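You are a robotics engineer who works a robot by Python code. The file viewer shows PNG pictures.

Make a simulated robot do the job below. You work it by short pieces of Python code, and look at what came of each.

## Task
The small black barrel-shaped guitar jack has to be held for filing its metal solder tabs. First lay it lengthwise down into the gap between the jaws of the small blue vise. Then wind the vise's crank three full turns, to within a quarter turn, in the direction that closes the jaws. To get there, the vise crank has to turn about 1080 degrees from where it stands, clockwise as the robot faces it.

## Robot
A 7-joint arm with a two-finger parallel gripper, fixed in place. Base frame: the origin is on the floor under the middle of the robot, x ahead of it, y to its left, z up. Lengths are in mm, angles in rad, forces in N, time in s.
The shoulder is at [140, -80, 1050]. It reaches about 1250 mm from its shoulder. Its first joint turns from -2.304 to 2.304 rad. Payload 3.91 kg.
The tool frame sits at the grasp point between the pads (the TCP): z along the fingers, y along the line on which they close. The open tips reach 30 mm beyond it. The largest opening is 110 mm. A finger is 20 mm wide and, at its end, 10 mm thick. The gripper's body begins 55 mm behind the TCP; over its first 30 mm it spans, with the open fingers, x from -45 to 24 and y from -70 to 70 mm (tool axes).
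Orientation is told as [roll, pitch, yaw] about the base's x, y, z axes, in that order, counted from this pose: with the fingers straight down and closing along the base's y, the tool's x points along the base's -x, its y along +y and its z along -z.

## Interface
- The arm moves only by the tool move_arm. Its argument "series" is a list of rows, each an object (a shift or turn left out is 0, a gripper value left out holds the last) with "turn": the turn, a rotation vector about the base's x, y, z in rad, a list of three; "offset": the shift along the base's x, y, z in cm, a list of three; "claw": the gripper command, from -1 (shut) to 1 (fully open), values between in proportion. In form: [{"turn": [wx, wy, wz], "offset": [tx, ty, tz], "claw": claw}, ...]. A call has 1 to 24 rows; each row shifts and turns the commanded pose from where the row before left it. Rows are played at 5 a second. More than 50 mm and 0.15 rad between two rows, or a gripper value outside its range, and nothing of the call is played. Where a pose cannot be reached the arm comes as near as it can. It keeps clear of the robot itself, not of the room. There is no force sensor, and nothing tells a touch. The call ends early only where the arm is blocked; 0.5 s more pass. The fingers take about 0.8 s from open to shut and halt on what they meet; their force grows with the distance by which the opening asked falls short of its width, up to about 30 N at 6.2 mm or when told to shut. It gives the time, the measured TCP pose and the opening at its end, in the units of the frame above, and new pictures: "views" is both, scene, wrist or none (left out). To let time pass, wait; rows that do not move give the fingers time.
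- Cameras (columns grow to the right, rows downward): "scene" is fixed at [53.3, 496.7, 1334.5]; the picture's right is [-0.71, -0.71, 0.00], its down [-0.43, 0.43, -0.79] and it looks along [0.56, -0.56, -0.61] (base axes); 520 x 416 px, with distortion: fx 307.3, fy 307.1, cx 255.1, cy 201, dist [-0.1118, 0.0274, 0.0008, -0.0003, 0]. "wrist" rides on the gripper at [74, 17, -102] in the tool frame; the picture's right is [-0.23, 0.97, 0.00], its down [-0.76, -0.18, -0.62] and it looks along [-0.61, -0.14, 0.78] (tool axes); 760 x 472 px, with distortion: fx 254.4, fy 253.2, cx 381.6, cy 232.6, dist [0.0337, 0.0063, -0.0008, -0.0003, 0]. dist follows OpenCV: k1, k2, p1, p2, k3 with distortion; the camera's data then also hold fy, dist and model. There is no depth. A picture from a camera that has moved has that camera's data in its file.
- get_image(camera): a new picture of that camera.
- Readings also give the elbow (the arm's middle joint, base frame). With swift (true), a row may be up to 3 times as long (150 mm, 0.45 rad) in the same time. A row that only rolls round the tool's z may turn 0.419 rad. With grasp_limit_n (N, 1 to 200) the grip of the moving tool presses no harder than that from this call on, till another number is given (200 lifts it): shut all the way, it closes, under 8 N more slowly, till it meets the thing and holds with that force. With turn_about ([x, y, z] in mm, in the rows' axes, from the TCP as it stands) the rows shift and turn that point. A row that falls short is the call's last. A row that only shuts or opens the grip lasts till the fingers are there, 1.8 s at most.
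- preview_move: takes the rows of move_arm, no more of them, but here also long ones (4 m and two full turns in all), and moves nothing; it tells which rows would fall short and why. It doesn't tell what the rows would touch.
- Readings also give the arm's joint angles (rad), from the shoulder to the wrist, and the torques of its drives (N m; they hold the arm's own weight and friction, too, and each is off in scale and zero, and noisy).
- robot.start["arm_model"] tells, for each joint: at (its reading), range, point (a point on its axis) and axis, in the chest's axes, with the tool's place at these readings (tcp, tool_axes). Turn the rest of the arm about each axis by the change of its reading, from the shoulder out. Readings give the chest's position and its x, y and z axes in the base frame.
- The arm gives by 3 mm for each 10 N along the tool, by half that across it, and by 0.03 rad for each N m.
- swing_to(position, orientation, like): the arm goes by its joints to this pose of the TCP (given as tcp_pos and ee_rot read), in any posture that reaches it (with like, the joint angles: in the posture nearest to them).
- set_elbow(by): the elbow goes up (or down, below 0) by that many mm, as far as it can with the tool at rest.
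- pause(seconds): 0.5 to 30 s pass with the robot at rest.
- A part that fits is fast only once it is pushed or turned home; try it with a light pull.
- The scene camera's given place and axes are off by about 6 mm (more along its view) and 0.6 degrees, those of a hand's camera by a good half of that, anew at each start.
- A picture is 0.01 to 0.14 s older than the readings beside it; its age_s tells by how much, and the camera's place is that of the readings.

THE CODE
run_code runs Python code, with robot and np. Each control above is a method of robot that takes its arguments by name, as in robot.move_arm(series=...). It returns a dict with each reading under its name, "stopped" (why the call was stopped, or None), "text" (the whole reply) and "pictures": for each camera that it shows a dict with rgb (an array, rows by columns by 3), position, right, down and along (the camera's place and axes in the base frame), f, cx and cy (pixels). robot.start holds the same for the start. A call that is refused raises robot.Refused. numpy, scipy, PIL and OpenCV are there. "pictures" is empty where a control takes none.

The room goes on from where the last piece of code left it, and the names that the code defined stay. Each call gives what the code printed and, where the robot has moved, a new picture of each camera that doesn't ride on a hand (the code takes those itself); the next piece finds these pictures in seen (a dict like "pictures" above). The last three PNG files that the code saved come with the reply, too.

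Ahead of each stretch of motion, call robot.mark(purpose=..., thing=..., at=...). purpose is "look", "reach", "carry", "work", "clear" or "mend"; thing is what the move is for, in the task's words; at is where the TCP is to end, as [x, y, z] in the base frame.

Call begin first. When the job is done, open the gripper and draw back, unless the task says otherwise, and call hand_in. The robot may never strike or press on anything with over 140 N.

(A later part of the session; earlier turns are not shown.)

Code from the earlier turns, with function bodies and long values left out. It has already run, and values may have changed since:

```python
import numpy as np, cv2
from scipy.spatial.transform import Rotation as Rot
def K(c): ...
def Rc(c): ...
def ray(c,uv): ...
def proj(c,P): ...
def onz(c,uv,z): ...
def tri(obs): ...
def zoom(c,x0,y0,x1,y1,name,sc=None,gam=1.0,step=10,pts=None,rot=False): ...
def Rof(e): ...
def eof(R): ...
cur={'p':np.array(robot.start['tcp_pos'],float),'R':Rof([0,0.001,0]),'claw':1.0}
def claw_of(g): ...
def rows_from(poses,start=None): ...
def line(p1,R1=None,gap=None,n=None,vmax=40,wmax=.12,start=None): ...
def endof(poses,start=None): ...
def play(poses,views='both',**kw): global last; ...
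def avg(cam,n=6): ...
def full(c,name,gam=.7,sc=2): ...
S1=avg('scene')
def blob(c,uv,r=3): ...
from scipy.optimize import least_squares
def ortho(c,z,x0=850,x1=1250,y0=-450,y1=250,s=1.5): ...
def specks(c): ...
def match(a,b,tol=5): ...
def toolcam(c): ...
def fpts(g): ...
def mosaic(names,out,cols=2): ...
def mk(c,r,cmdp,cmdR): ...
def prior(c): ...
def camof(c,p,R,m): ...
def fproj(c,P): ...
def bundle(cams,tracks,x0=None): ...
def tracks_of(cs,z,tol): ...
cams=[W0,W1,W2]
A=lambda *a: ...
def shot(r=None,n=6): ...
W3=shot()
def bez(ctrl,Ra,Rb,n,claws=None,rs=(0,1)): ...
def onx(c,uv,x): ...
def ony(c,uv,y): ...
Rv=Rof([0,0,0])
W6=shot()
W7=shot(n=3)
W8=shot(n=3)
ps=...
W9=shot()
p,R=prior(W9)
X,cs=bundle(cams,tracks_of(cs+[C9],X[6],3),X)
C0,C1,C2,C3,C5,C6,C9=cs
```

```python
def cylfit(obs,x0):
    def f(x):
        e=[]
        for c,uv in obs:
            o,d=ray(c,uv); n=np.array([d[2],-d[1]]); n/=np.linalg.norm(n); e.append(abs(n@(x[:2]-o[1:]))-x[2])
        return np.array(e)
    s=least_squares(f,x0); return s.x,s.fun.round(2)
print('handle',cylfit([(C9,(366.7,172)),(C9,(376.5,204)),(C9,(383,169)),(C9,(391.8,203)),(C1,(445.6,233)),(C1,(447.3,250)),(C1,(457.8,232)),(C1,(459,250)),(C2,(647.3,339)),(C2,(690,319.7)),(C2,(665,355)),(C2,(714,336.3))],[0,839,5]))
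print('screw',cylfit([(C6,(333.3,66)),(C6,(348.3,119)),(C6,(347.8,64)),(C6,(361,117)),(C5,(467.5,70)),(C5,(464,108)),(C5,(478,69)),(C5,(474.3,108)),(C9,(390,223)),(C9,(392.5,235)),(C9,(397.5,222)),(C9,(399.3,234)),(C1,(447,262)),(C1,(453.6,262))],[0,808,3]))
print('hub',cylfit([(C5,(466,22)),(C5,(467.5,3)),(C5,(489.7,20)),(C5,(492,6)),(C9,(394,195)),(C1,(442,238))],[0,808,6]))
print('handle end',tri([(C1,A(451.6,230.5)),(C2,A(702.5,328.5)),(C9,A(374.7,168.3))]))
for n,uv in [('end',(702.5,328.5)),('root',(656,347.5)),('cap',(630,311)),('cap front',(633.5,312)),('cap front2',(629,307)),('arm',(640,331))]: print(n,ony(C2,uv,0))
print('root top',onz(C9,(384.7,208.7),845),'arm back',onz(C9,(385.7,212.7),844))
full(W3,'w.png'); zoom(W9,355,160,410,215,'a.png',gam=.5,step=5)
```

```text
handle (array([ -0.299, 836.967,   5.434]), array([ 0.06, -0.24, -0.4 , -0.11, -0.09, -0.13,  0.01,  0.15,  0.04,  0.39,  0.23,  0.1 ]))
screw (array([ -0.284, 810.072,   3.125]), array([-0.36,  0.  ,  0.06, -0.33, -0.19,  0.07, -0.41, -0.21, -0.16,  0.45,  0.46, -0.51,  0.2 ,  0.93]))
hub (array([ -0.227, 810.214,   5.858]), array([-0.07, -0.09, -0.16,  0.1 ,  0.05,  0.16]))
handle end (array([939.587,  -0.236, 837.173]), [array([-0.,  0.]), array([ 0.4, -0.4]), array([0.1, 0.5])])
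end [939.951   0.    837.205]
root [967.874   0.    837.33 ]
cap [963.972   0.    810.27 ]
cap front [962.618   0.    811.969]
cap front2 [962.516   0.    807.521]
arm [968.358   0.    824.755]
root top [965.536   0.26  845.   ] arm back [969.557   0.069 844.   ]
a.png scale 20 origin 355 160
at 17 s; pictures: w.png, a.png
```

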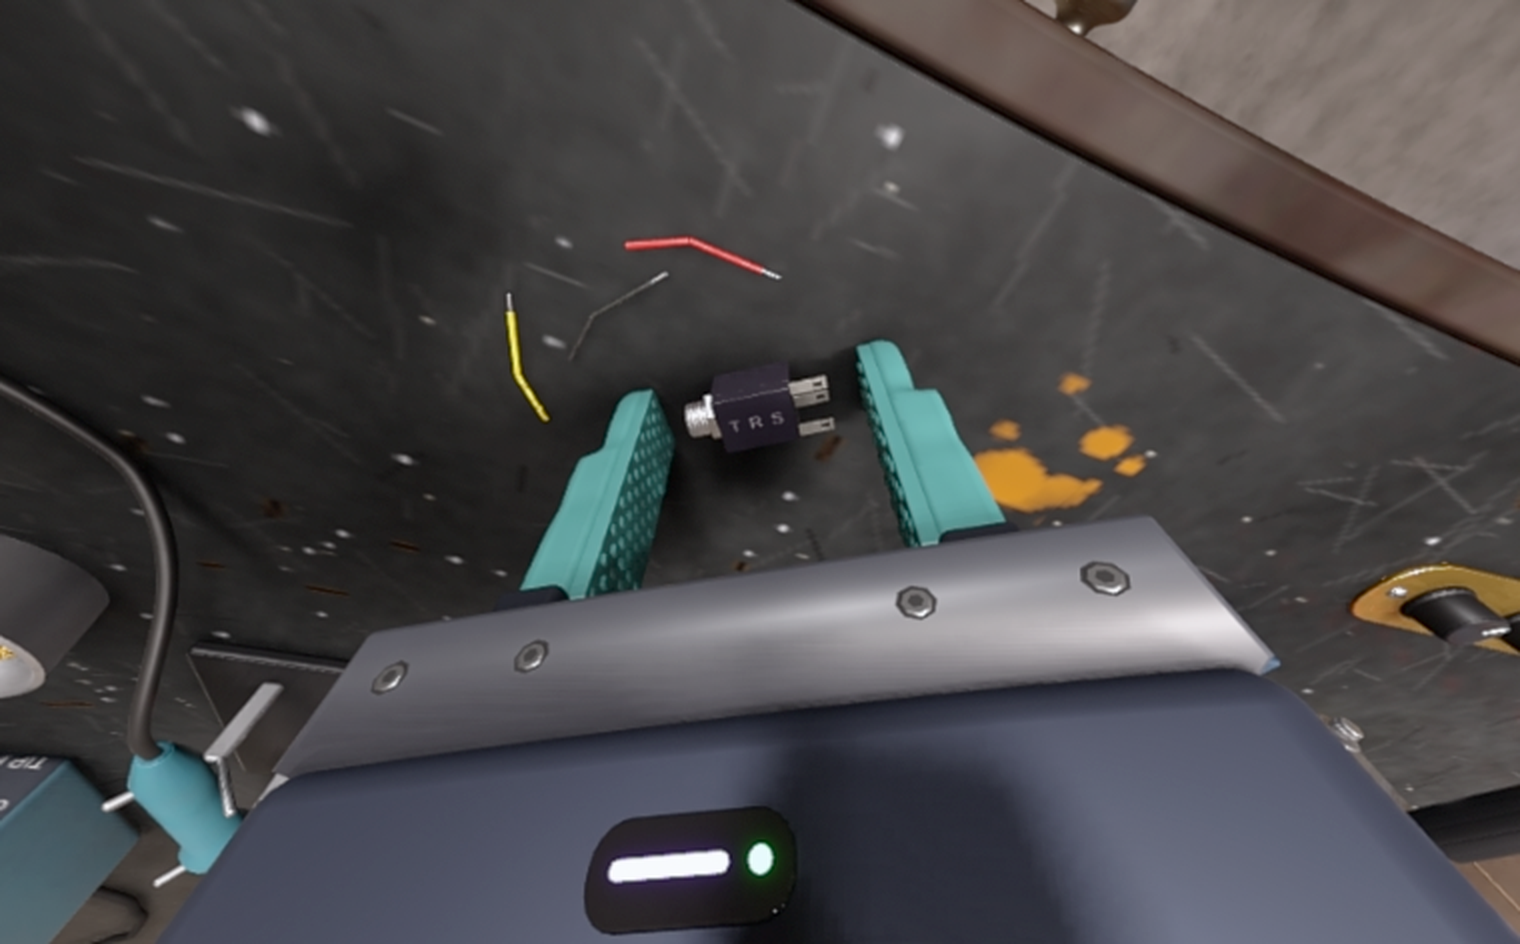

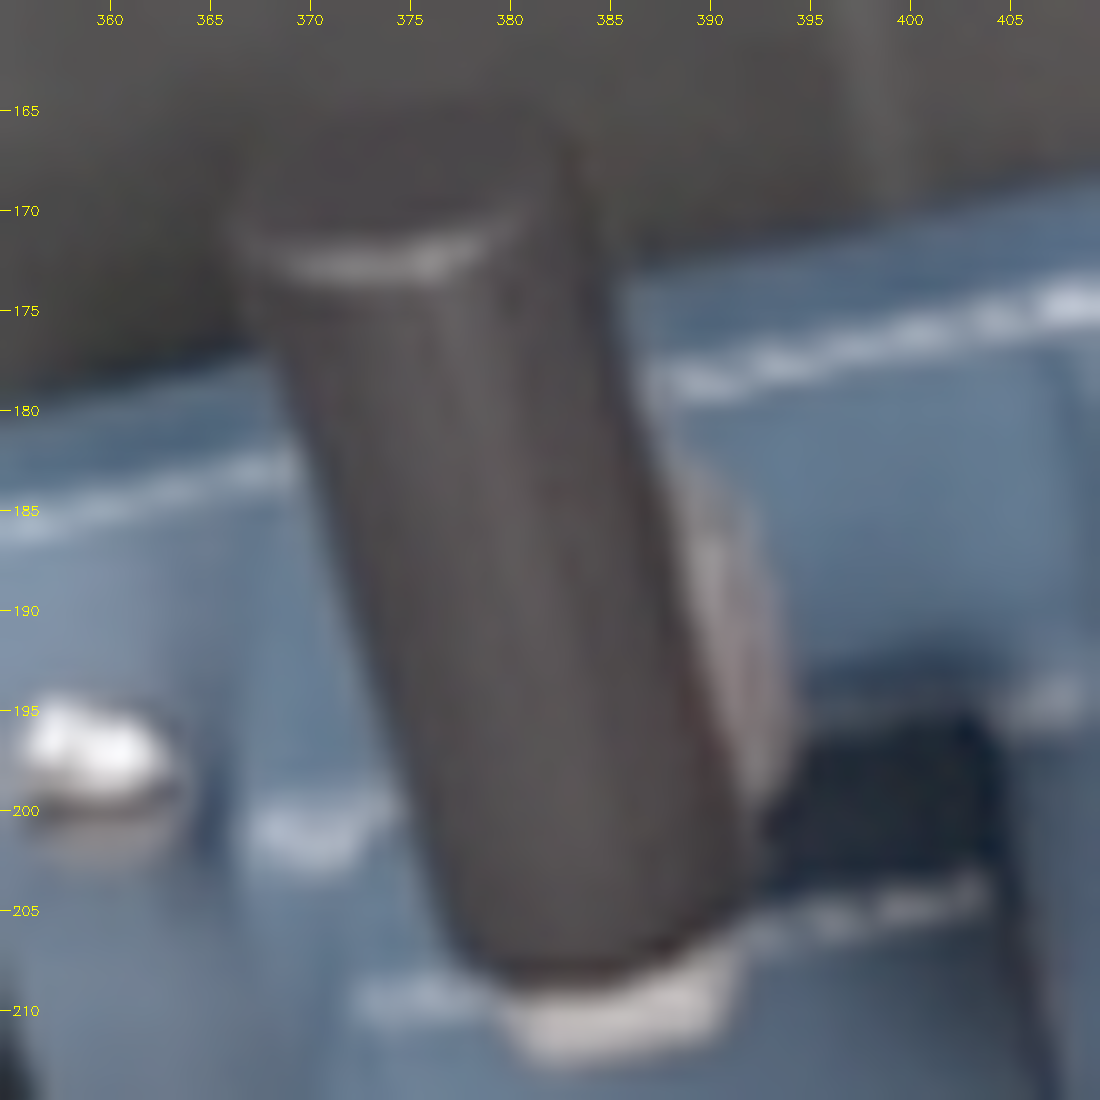

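```python
robot.mark(purpose='reach',thing='vise crank',at=[949,0,855])
ps=[(A(949.8,-.1,884),Rv,claw_of(37)),(A(949.5,-.2,873),Rv,claw_of(33)),(A(949.2,-.3,862),Rv,claw_of(29)),(A(949,-.3,856.5),Rv,claw_of(26)),(A(949,-.3,855.3),Rv,claw_of(26)),(A(949,-.3,855.3),Rv,-1.0)]
r=play(ps,views='none',grasp_limit_n=15)
def loc(W):
    p,R=prior(W); C=camof(W,p,R,X[:6])
    # place this picture on the known desk specks
    M=SP; 
    def pose(d): return camof(W,p+d[:3],Rot.from_rotvec(d[3:]).as_matrix()@R,X[:6])
    d=np.zeros(6)
    for tol in (5,2.5,1.5):
        c=pose(d); pw=np.array([onz(c,u,X[6]) for u in W['sp']]); D=np.linalg.norm(pw[:,None]-M[None],axis=2); ok=D.min(1)<tol; j=D.argmin(1)
        f=lambda d: np.r_[((fproj(pose(d),M[j[ok]])-W['sp'][ok])/.3).ravel(),d[:3]/1.2,d[3:]/.003]
        d=least_squares(f,d,loss='cauchy',x_scale=[1,1,1,.002,.002,.002]).x
    c=pose(d); c['pose']=(p+d[:3],Rot.from_rotvec(d[3:]).as_matrix()@R); print('loc n',ok.sum(),c['pose'][0],eof(c['pose'][1])); return c
allp=np.array([onz(cs[k],uv,X[6]) for t in tracks_of(cs,X[6],1.0) for k,uv in t if k>=2]); SP=[]
while len(allp):
    m=np.linalg.norm(allp-allp[0],axis=1)<1.5
    if m.sum()>=3: SP.append(np.median(allp[m],0))
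    allp=allp[~m]
SP=np.array(SP); print(len(SP))
W10=shot(); C10=loc(W10); full(W10,'w.png'); zoom(W10,320,160,450,300,'a.png',gam=.6)
```

```text
stopped None | t 19.8 tcp [948.5, -0.1, 853.0] cmd [949.   -0.3 855.3] rot [-0.001, -0.003, 0.0] cmd [0. 0. 0.] gap 11.8
  q [-0.115, 0.829, -0.024, 1.532, 0.024, 0.778, 0.08] tau [-1.82, -65.3, -4.36, -8.9, 0.58, -0.19, 0.19]
98
loc n 67 [948.471  -0.547 854.216] [-0.001 -0.001  0.   ]
a.png scale 7 origin 320 160
at 20 s; pictures: scene, w.png, a.png
```

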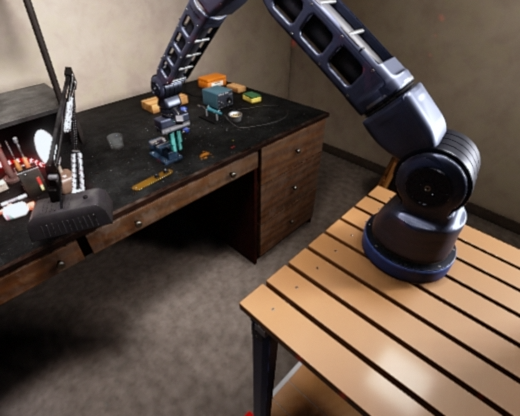

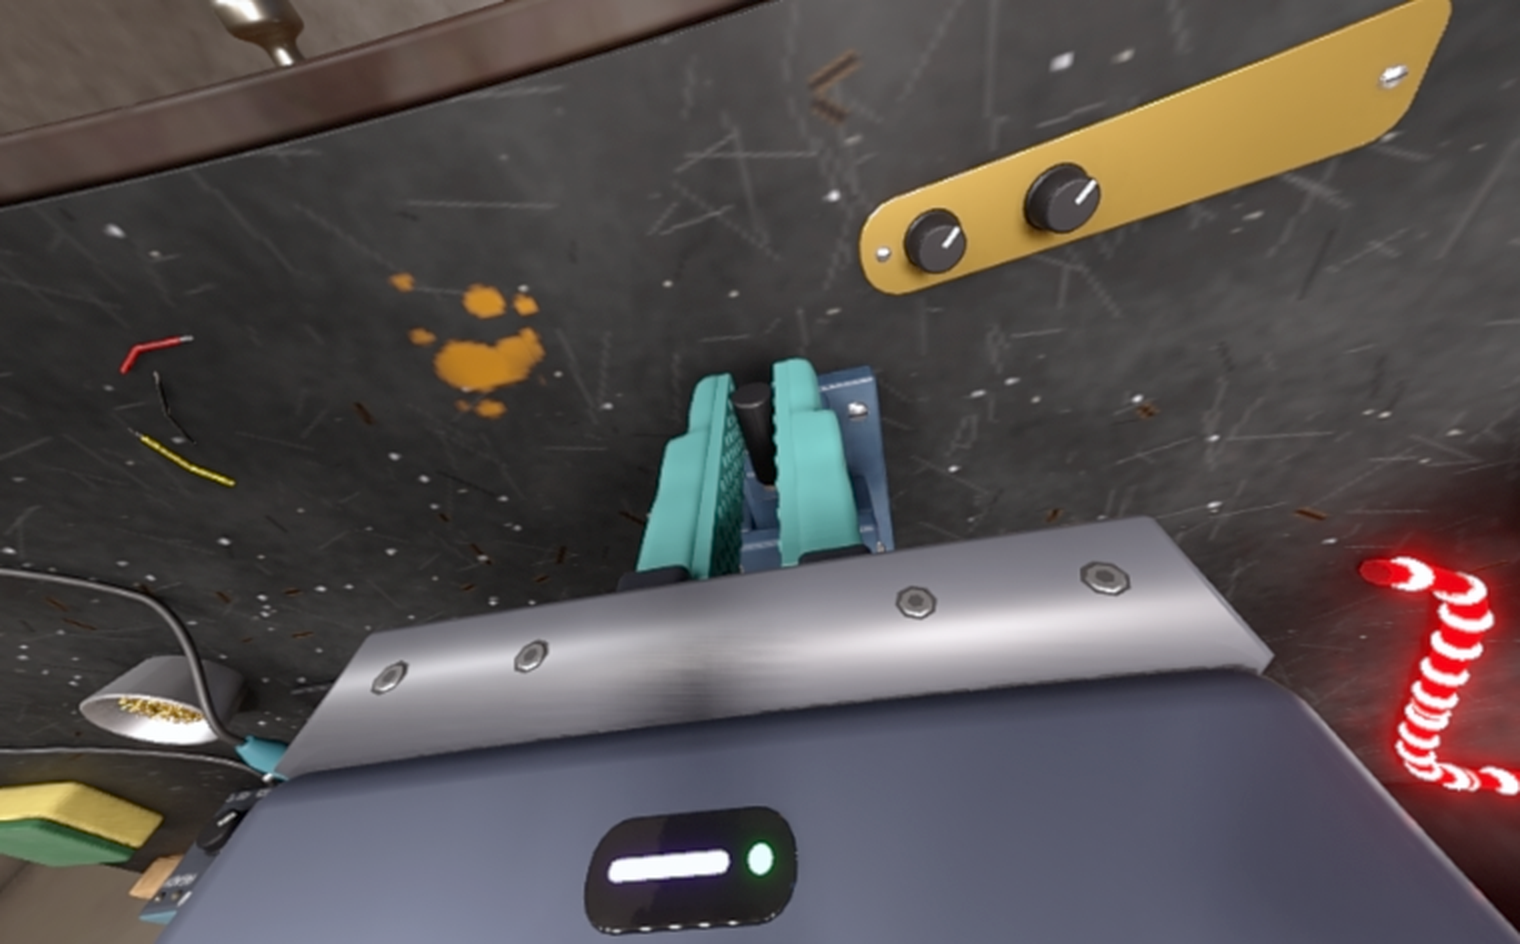

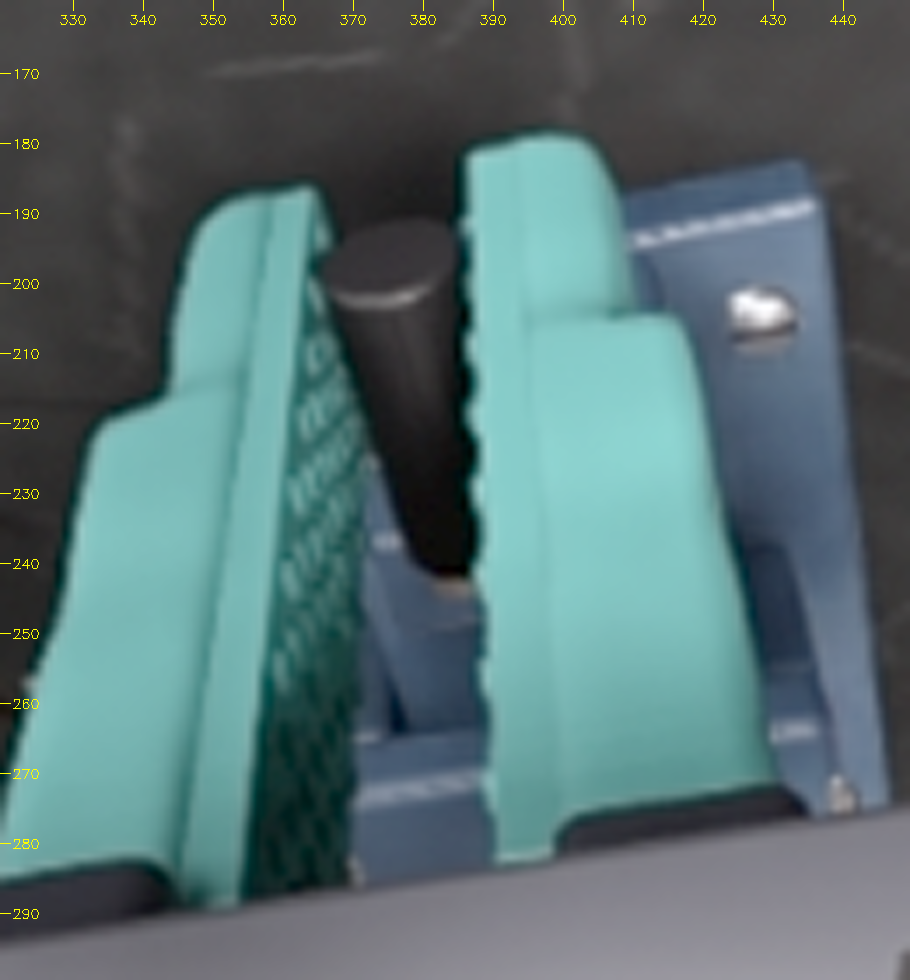

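```python
CEN=A(949,-.3,828); RAD=27.0; TH=0
def cpos(deg): t=np.radians(deg); return CEN+RAD*A(0,-np.sin(t),np.cos(t))
def wind(degs):
    global TH
    robot.mark(purpose='work',thing='vise crank',at=[float(v) for v in cpos(degs[-1]).round(0)])
    r=play([(cpos(d),Rv,None) for d in degs],views='none'); TH=degs[-1]
    W=shot(n=4); C=loc(W); return W,C
W11,C11=wind([8,22]+list(np.linspace(38,166,9))+[180])
full(W11,'w.png'); zoom(W11,320,160,450,300,'a.png',gam=.6)
```

```text
stopped None | t 22.8 tcp [948.1, -2.0, 797.8] cmd [949.   -0.3 801. ] rot [0.001, -0.003, -0.002] cmd [0. 0. 0.] gap 11.8
  q [-0.112, 0.899, -0.023, 1.531, 0.026, 0.71, 0.077] tau [-7.66, -70.86, 1.03, -8.03, 1.31, 0.42, 0.0]
loc n 49 [948.294  -2.81  798.568] [-0.    -0.002 -0.001]
a.png scale 7 origin 320 160
at 23 s; pictures: scene, w.png, a.png
```

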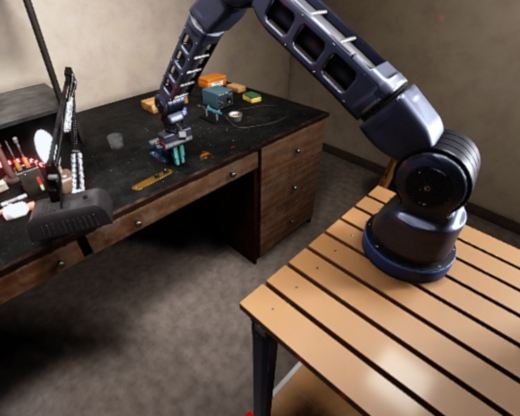

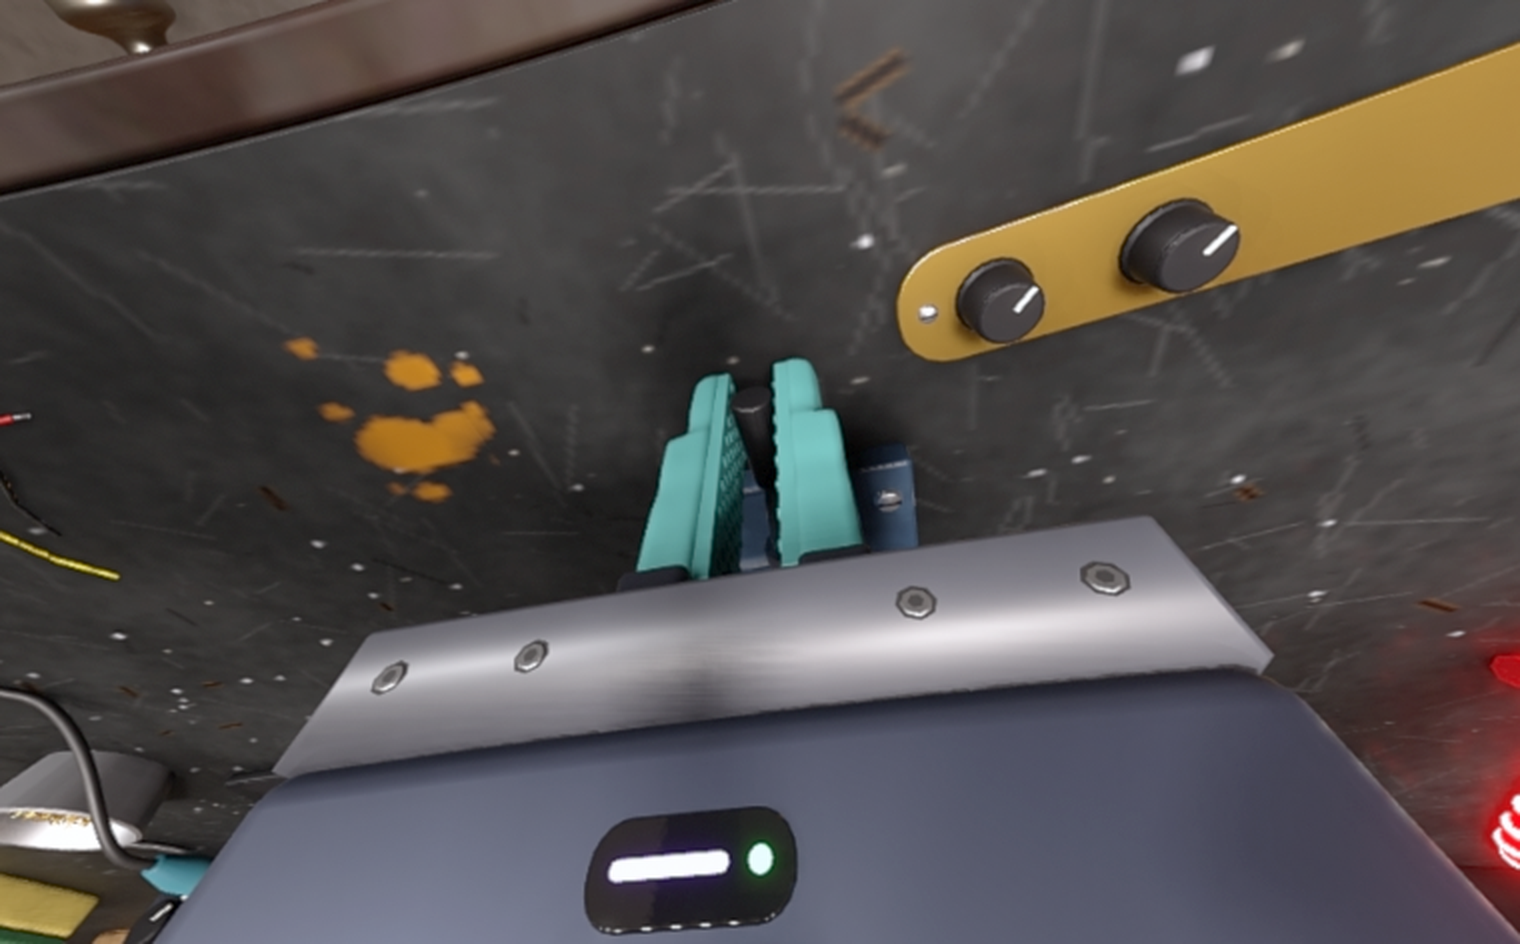

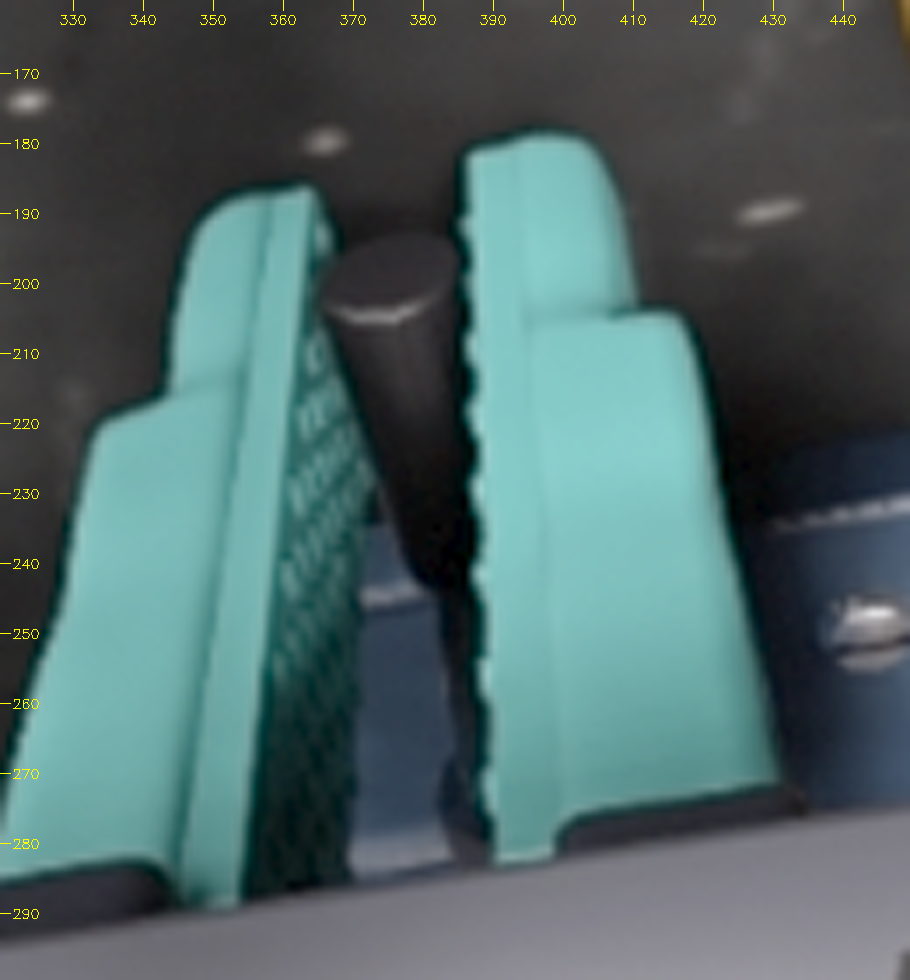

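```python
W12,C12=wind([188]+list(np.linspace(202,526,20))+[540])
full(W12,'w.png'); zoom(W12,320,160,450,300,'a.png',gam=.6)
```

```text
stopped None | t 27.6 tcp [948.1, -4.3, 798.3] cmd [949.   -0.3 801. ] rot [-0.001, -0.003, 0.0] cmd [0. 0. 0.] gap 11.8
  q [-0.112, 0.899, -0.024, 1.531, 0.026, 0.712, 0.077] tau [-7.72, -69.51, 1.52, -9.44, 1.3, -0.06, 0.16]
loc n 51 [948.235  -2.581 798.808] [ 0.    -0.001 -0.001]
a.png scale 7 origin 320 160
at 28 s; pictures: scene, w.png, a.png
```

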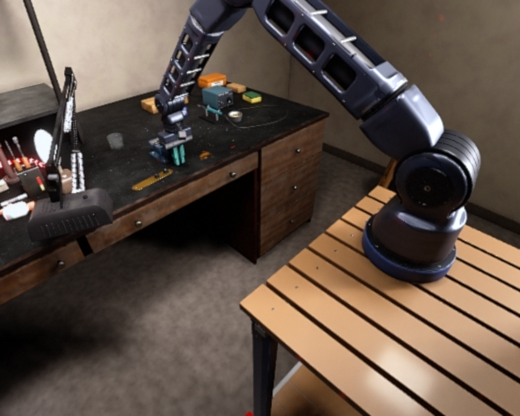

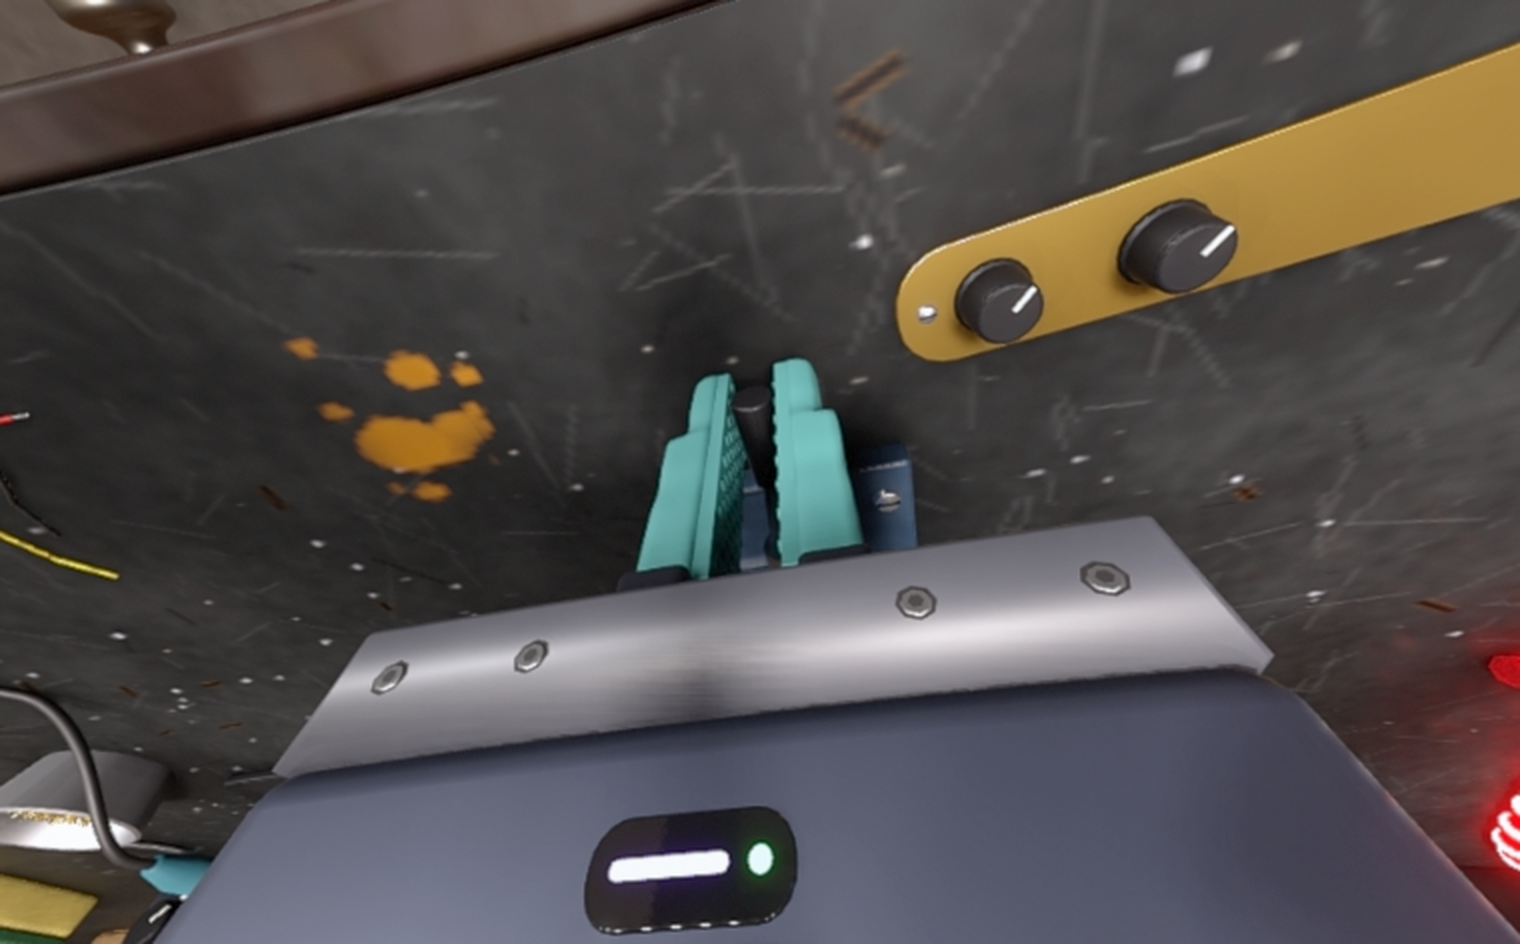

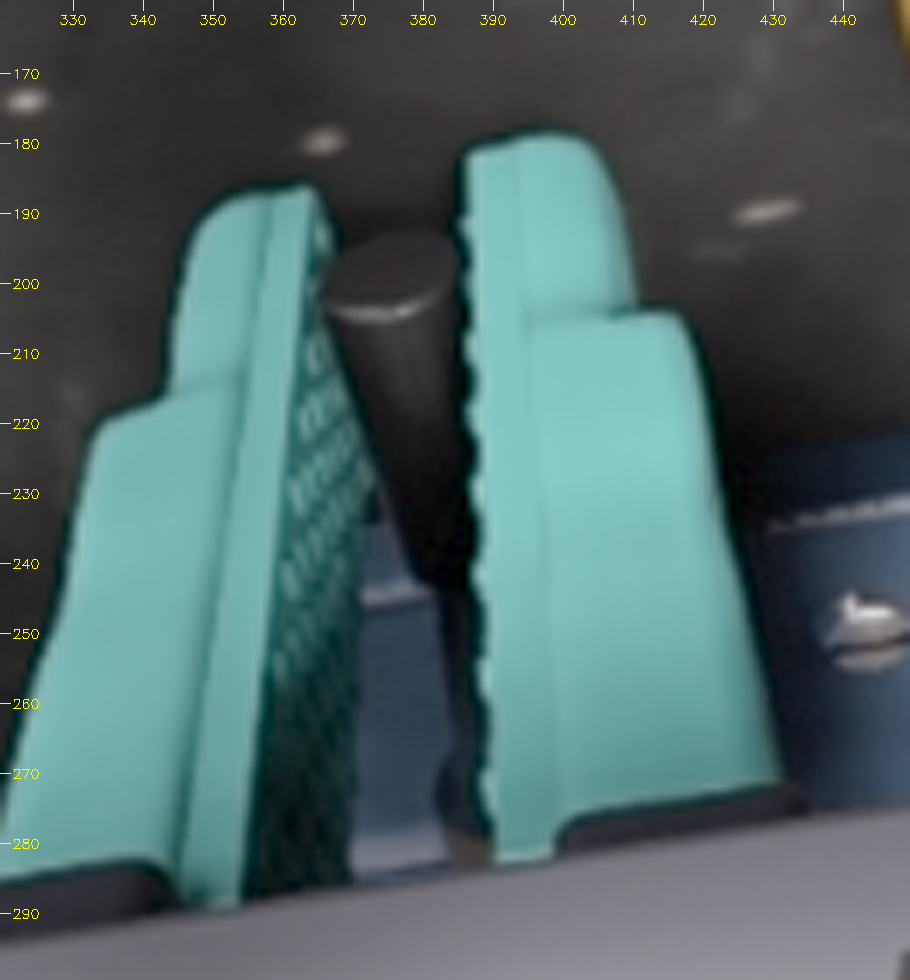

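```python
S12=avg('scene')
W13,C13=wind([548]+list(np.linspace(562,886,20))+[900])
S13=avg('scene')
zoom(W13,320,160,450,300,'a.png',gam=.6,sc=5)
for k,s_ in enumerate((S1,S12,S13)): zoom(s_,142,130,182,168,f'b{k}.png',gam=.6,sc=12,step=5)
mosaic(['b0.png','b1.png','b2.png'],'b.png',3)
```

```text
stopped None | t 32.7 tcp [946.9, -2.9, 798.3] cmd [949.   -0.3 801. ] rot [-0.001, -0.003, 0.0] cmd [0. 0. 0.] gap 11.8
  q [-0.112, 0.901, -0.024, 1.527, 0.028, 0.712, 0.077] tau [-6.6, -73.57, 1.39, -8.98, 1.26, 0.42, 0.17]
loc n 50 [949.088  -2.552 798.25 ] [-0.001 -0.002 -0.001]
a.png scale 5 origin 320 160
b0.png scale 12 origin 142 130
b1.png scale 12 origin 142 130
b2.png scale 12 origin 142 130
at 33 s; pictures: scene, a.png, b.png
```

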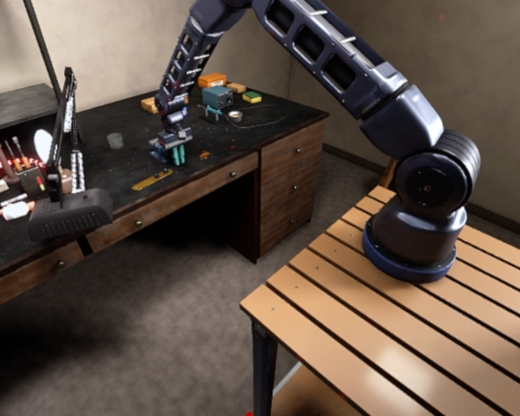

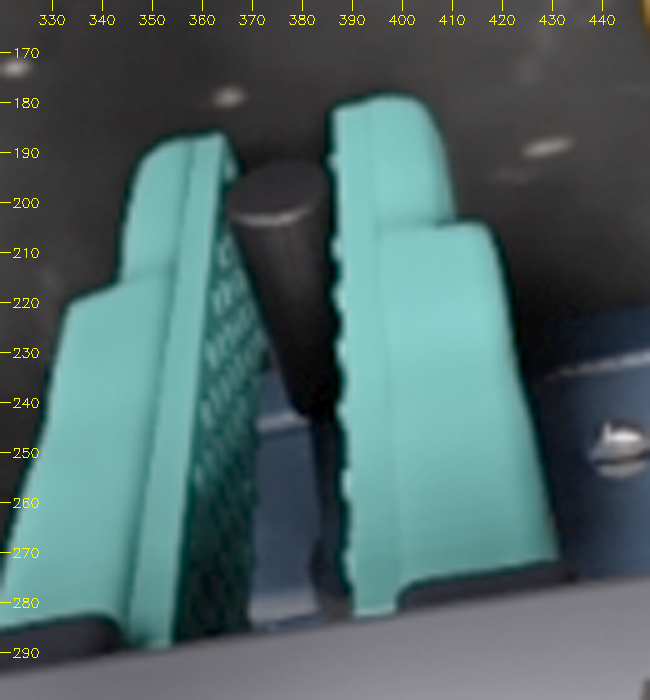

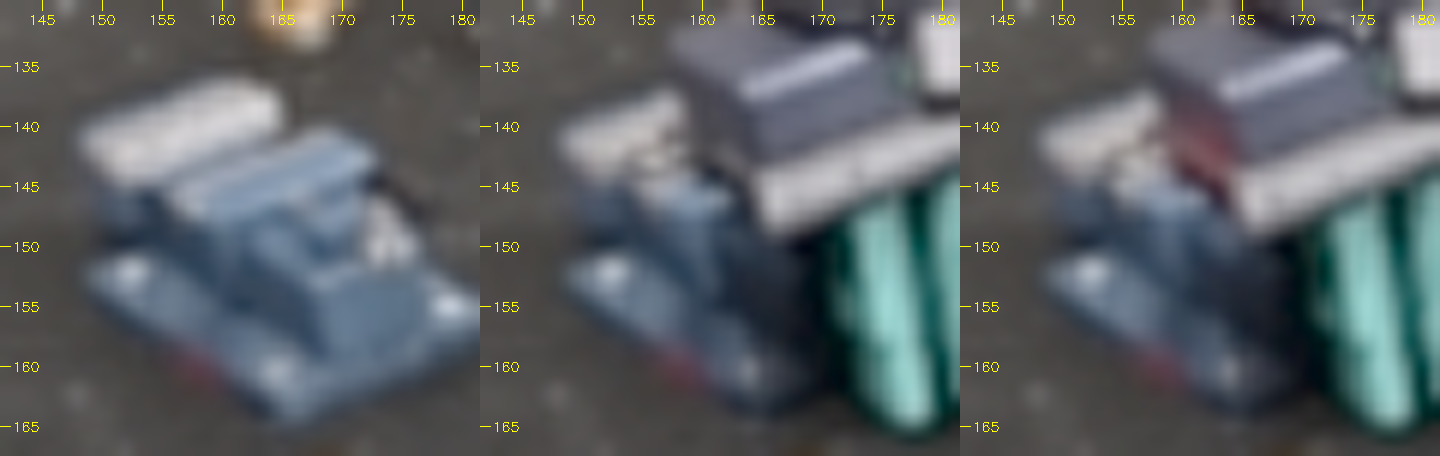

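```python
W14,C14=wind([908]+list(np.linspace(922,1066,10))+[1078,1084])
full(W14,'w.png'); zoom(W14,320,160,450,300,'a.png',gam=.6)
```

```text
stopped None | t 35.8 tcp [949.1, -1.4, 855.6] cmd [949.   -2.2 854.9] rot [0.006, -0.001, 0.003] cmd [0. 0. 0.] gap 11.8
  q [-0.112, 0.829, -0.021, 1.531, 0.03, 0.78, 0.075] tau [1.49, -63.38, -7.45, -8.28, 0.12, -0.21, 0.07]
loc n 71 [949.338  -0.997 855.927] [ 0.005 -0.002  0.001]
a.png scale 7 origin 320 160
at 36 s; pictures: scene, w.png, a.png
```

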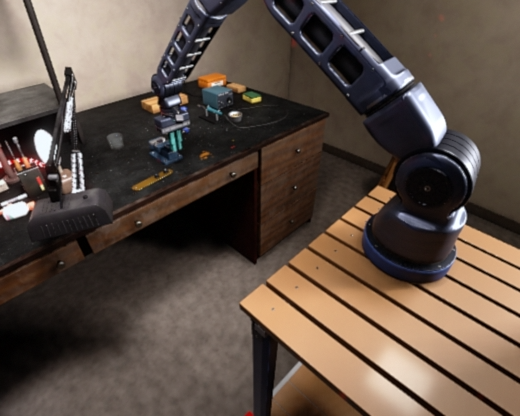

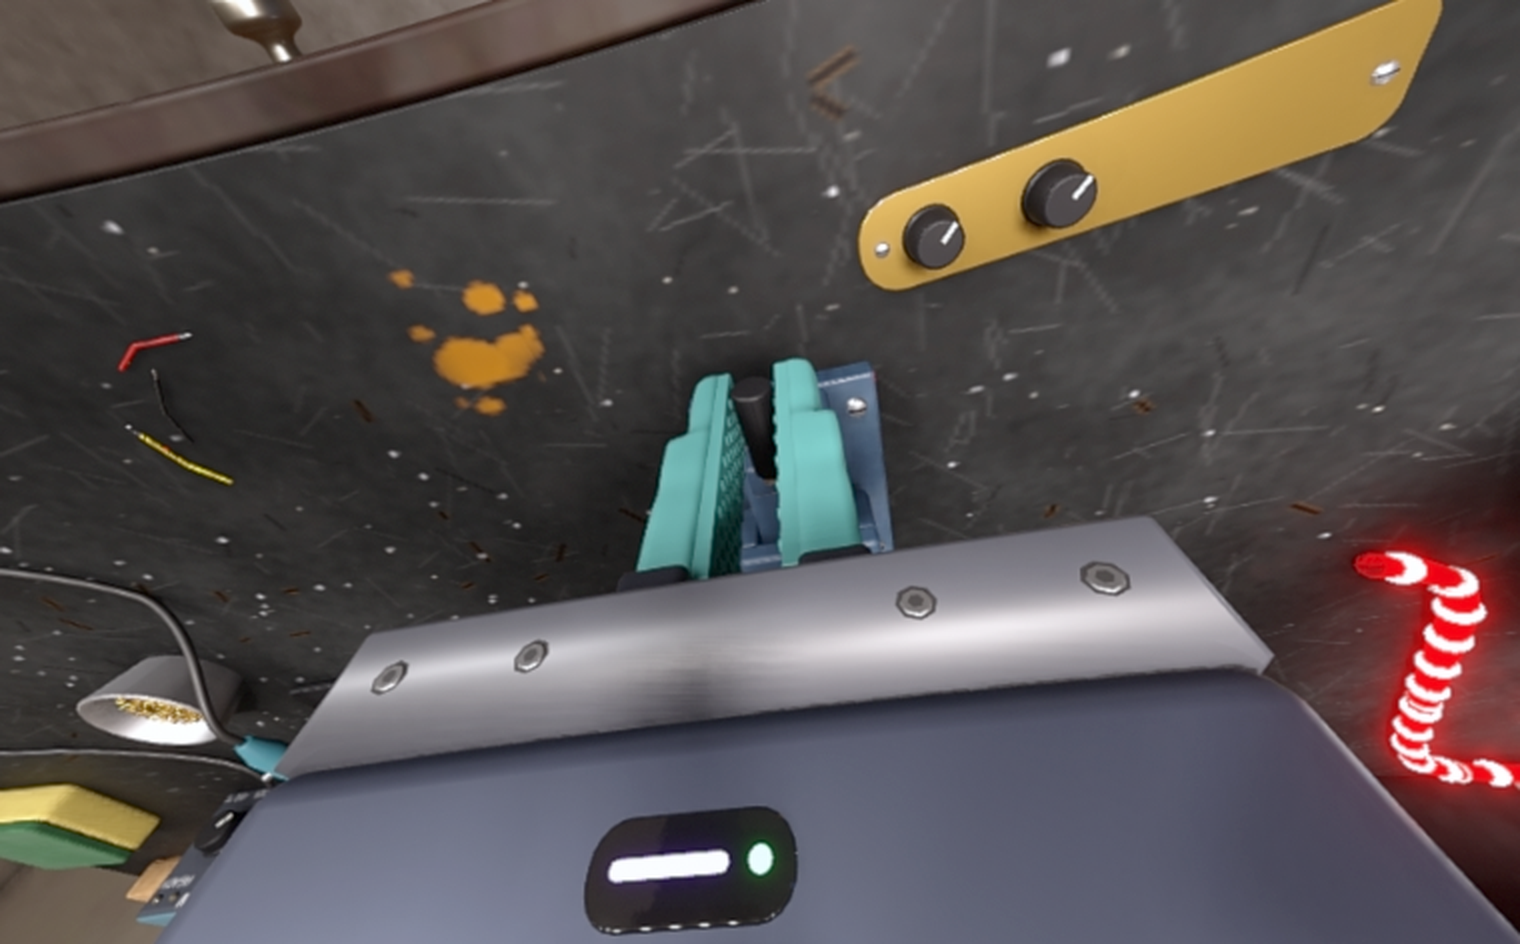

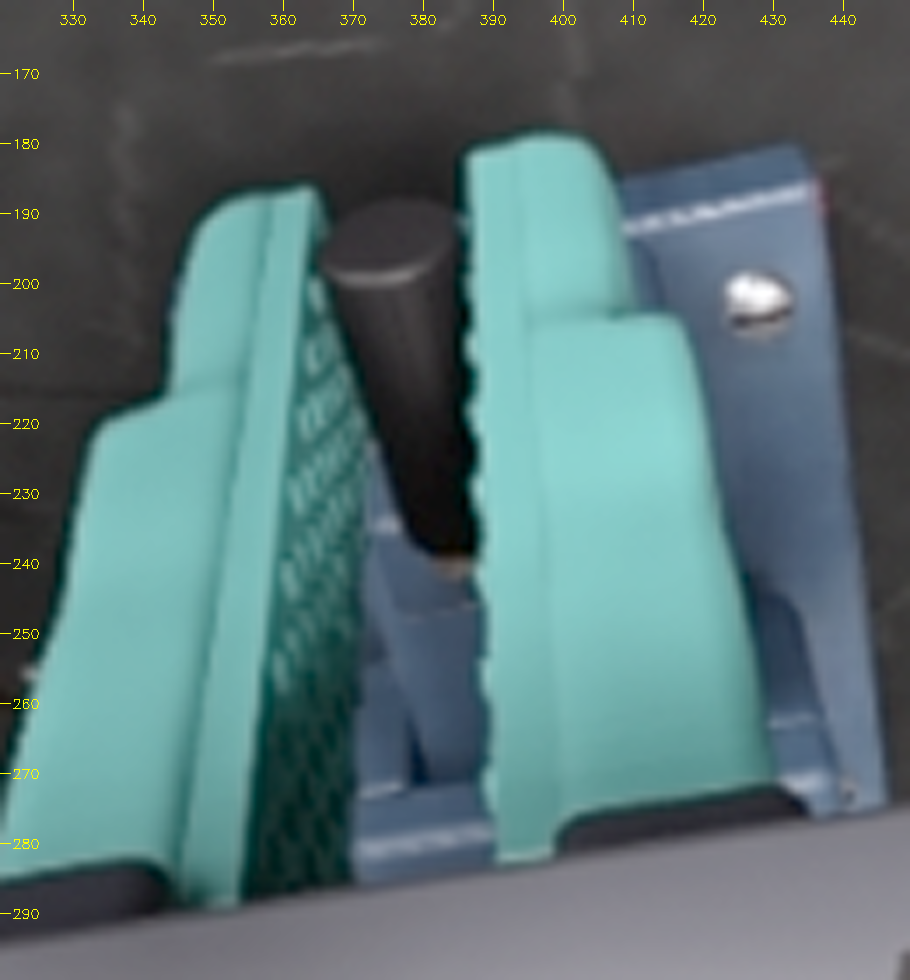

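```python
a=onz(C10,(380,272.8),813.5); b=onz(C14,(380,280.3),813.5); print(a,b,b-a)
print(onx(C10,(375.3,197),939.6),onx(C14,(375.3,194),939.6))
```

```text
[1023.827  -18.043  813.5  ] [1035.709  -20.836  813.5  ] [11.882 -2.793  0.   ]
[939.6    -0.563 837.192] [939.6    -0.722 837.314]
at 36 s; pictures: none, as the robot has not moved
```

```python
robot.mark(purpose='clear',thing='vise crank',at=[949,-2,950])
p0=cur['p'].copy()
ps=[(p0,Rv,claw_of(40))]+[(p0+A(0,0,dz),Rv,claw_of(g)) for dz,g in ((8,50),(28,65),(55,85),(80,102),(95,110))]
r=play(ps,views='none')
W15=shot(); C15=loc(W15); full(W15,'w.png')
u,v=proj(C15,[1020,0,815])[0].astype(int); zoom(W15,u-55,v-65,u+55,v+50,'a.png',gam=.6,step=5)
```

```text
stopped None | t 37.9 tcp [948.3, -2.5, 948.1] cmd [949.   -2.2 949.9] rot [0.006, -0.003, 0.003] cmd [0. 0. 0.] gap 110.0
  q [-0.11, 0.721, -0.023, 1.515, 0.026, 0.904, 0.077] tau [-1.22, -63.36, -4.09, -10.39, 0.64, 0.0, 0.11]
loc n 65 [948.488  -2.509 949.652] [ 0.006 -0.002 -0.   ]
a.png scale 9 origin 341 137
at 38 s; pictures: scene, w.png, a.png
```

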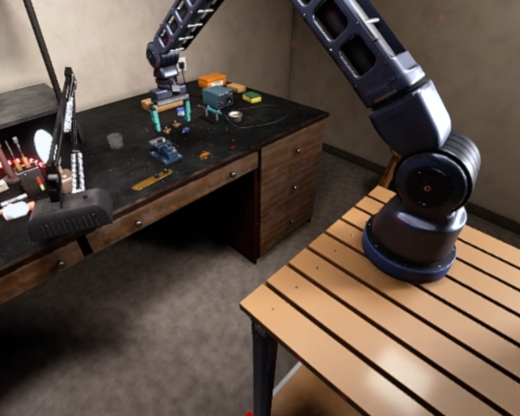

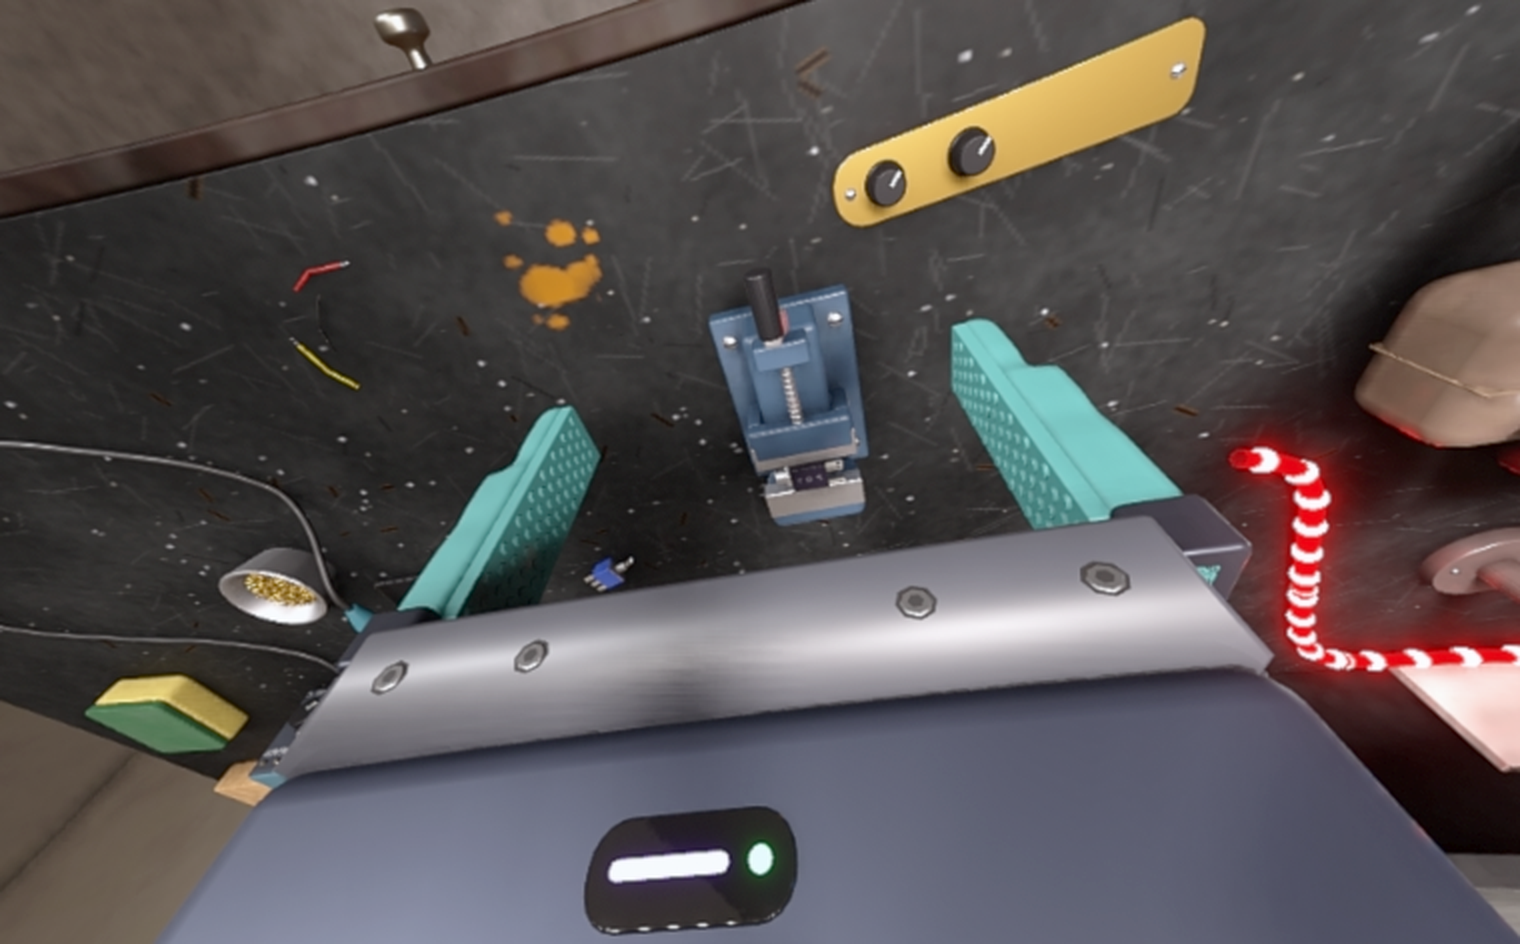

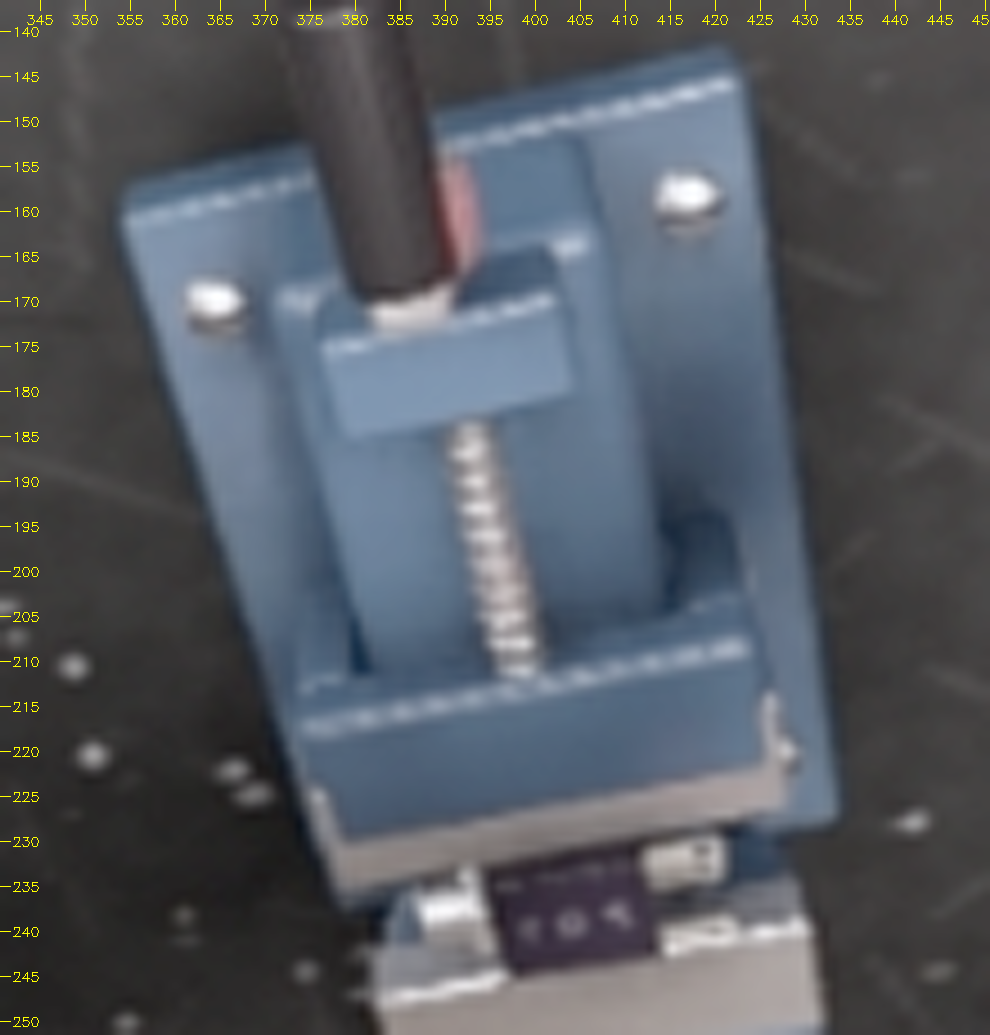

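```python
print('moving face',onz(C15,(378,235.8),815.5),onz(C15,(427.8,226),815.5))
print('fixed face',onz(C15,(384,247.3),815.5),onz(C15,(429,239.5),815.5))
print('jack near',onz(C15,(403,233.8),819.3),'far',onz(C15,(405,244),819.3))
print('handle',onz(C15,(385.5,169.3),842.4))
```

```text
moving face [1060.466  -30.608  815.5  ] [1059.553   29.073  815.5  ]
fixed face [1080.332  -27.761  815.5  ] [1080.604   28.089  815.5  ]
jack near [1061.273   -0.7    819.3  ] far [1077.622   -1.159  819.3  ]
handle [966.935  -1.102 842.4  ]
at 38 s; pictures: none, as the robot has not moved
```

Request:
hand_in()

```text
Handed in.
```

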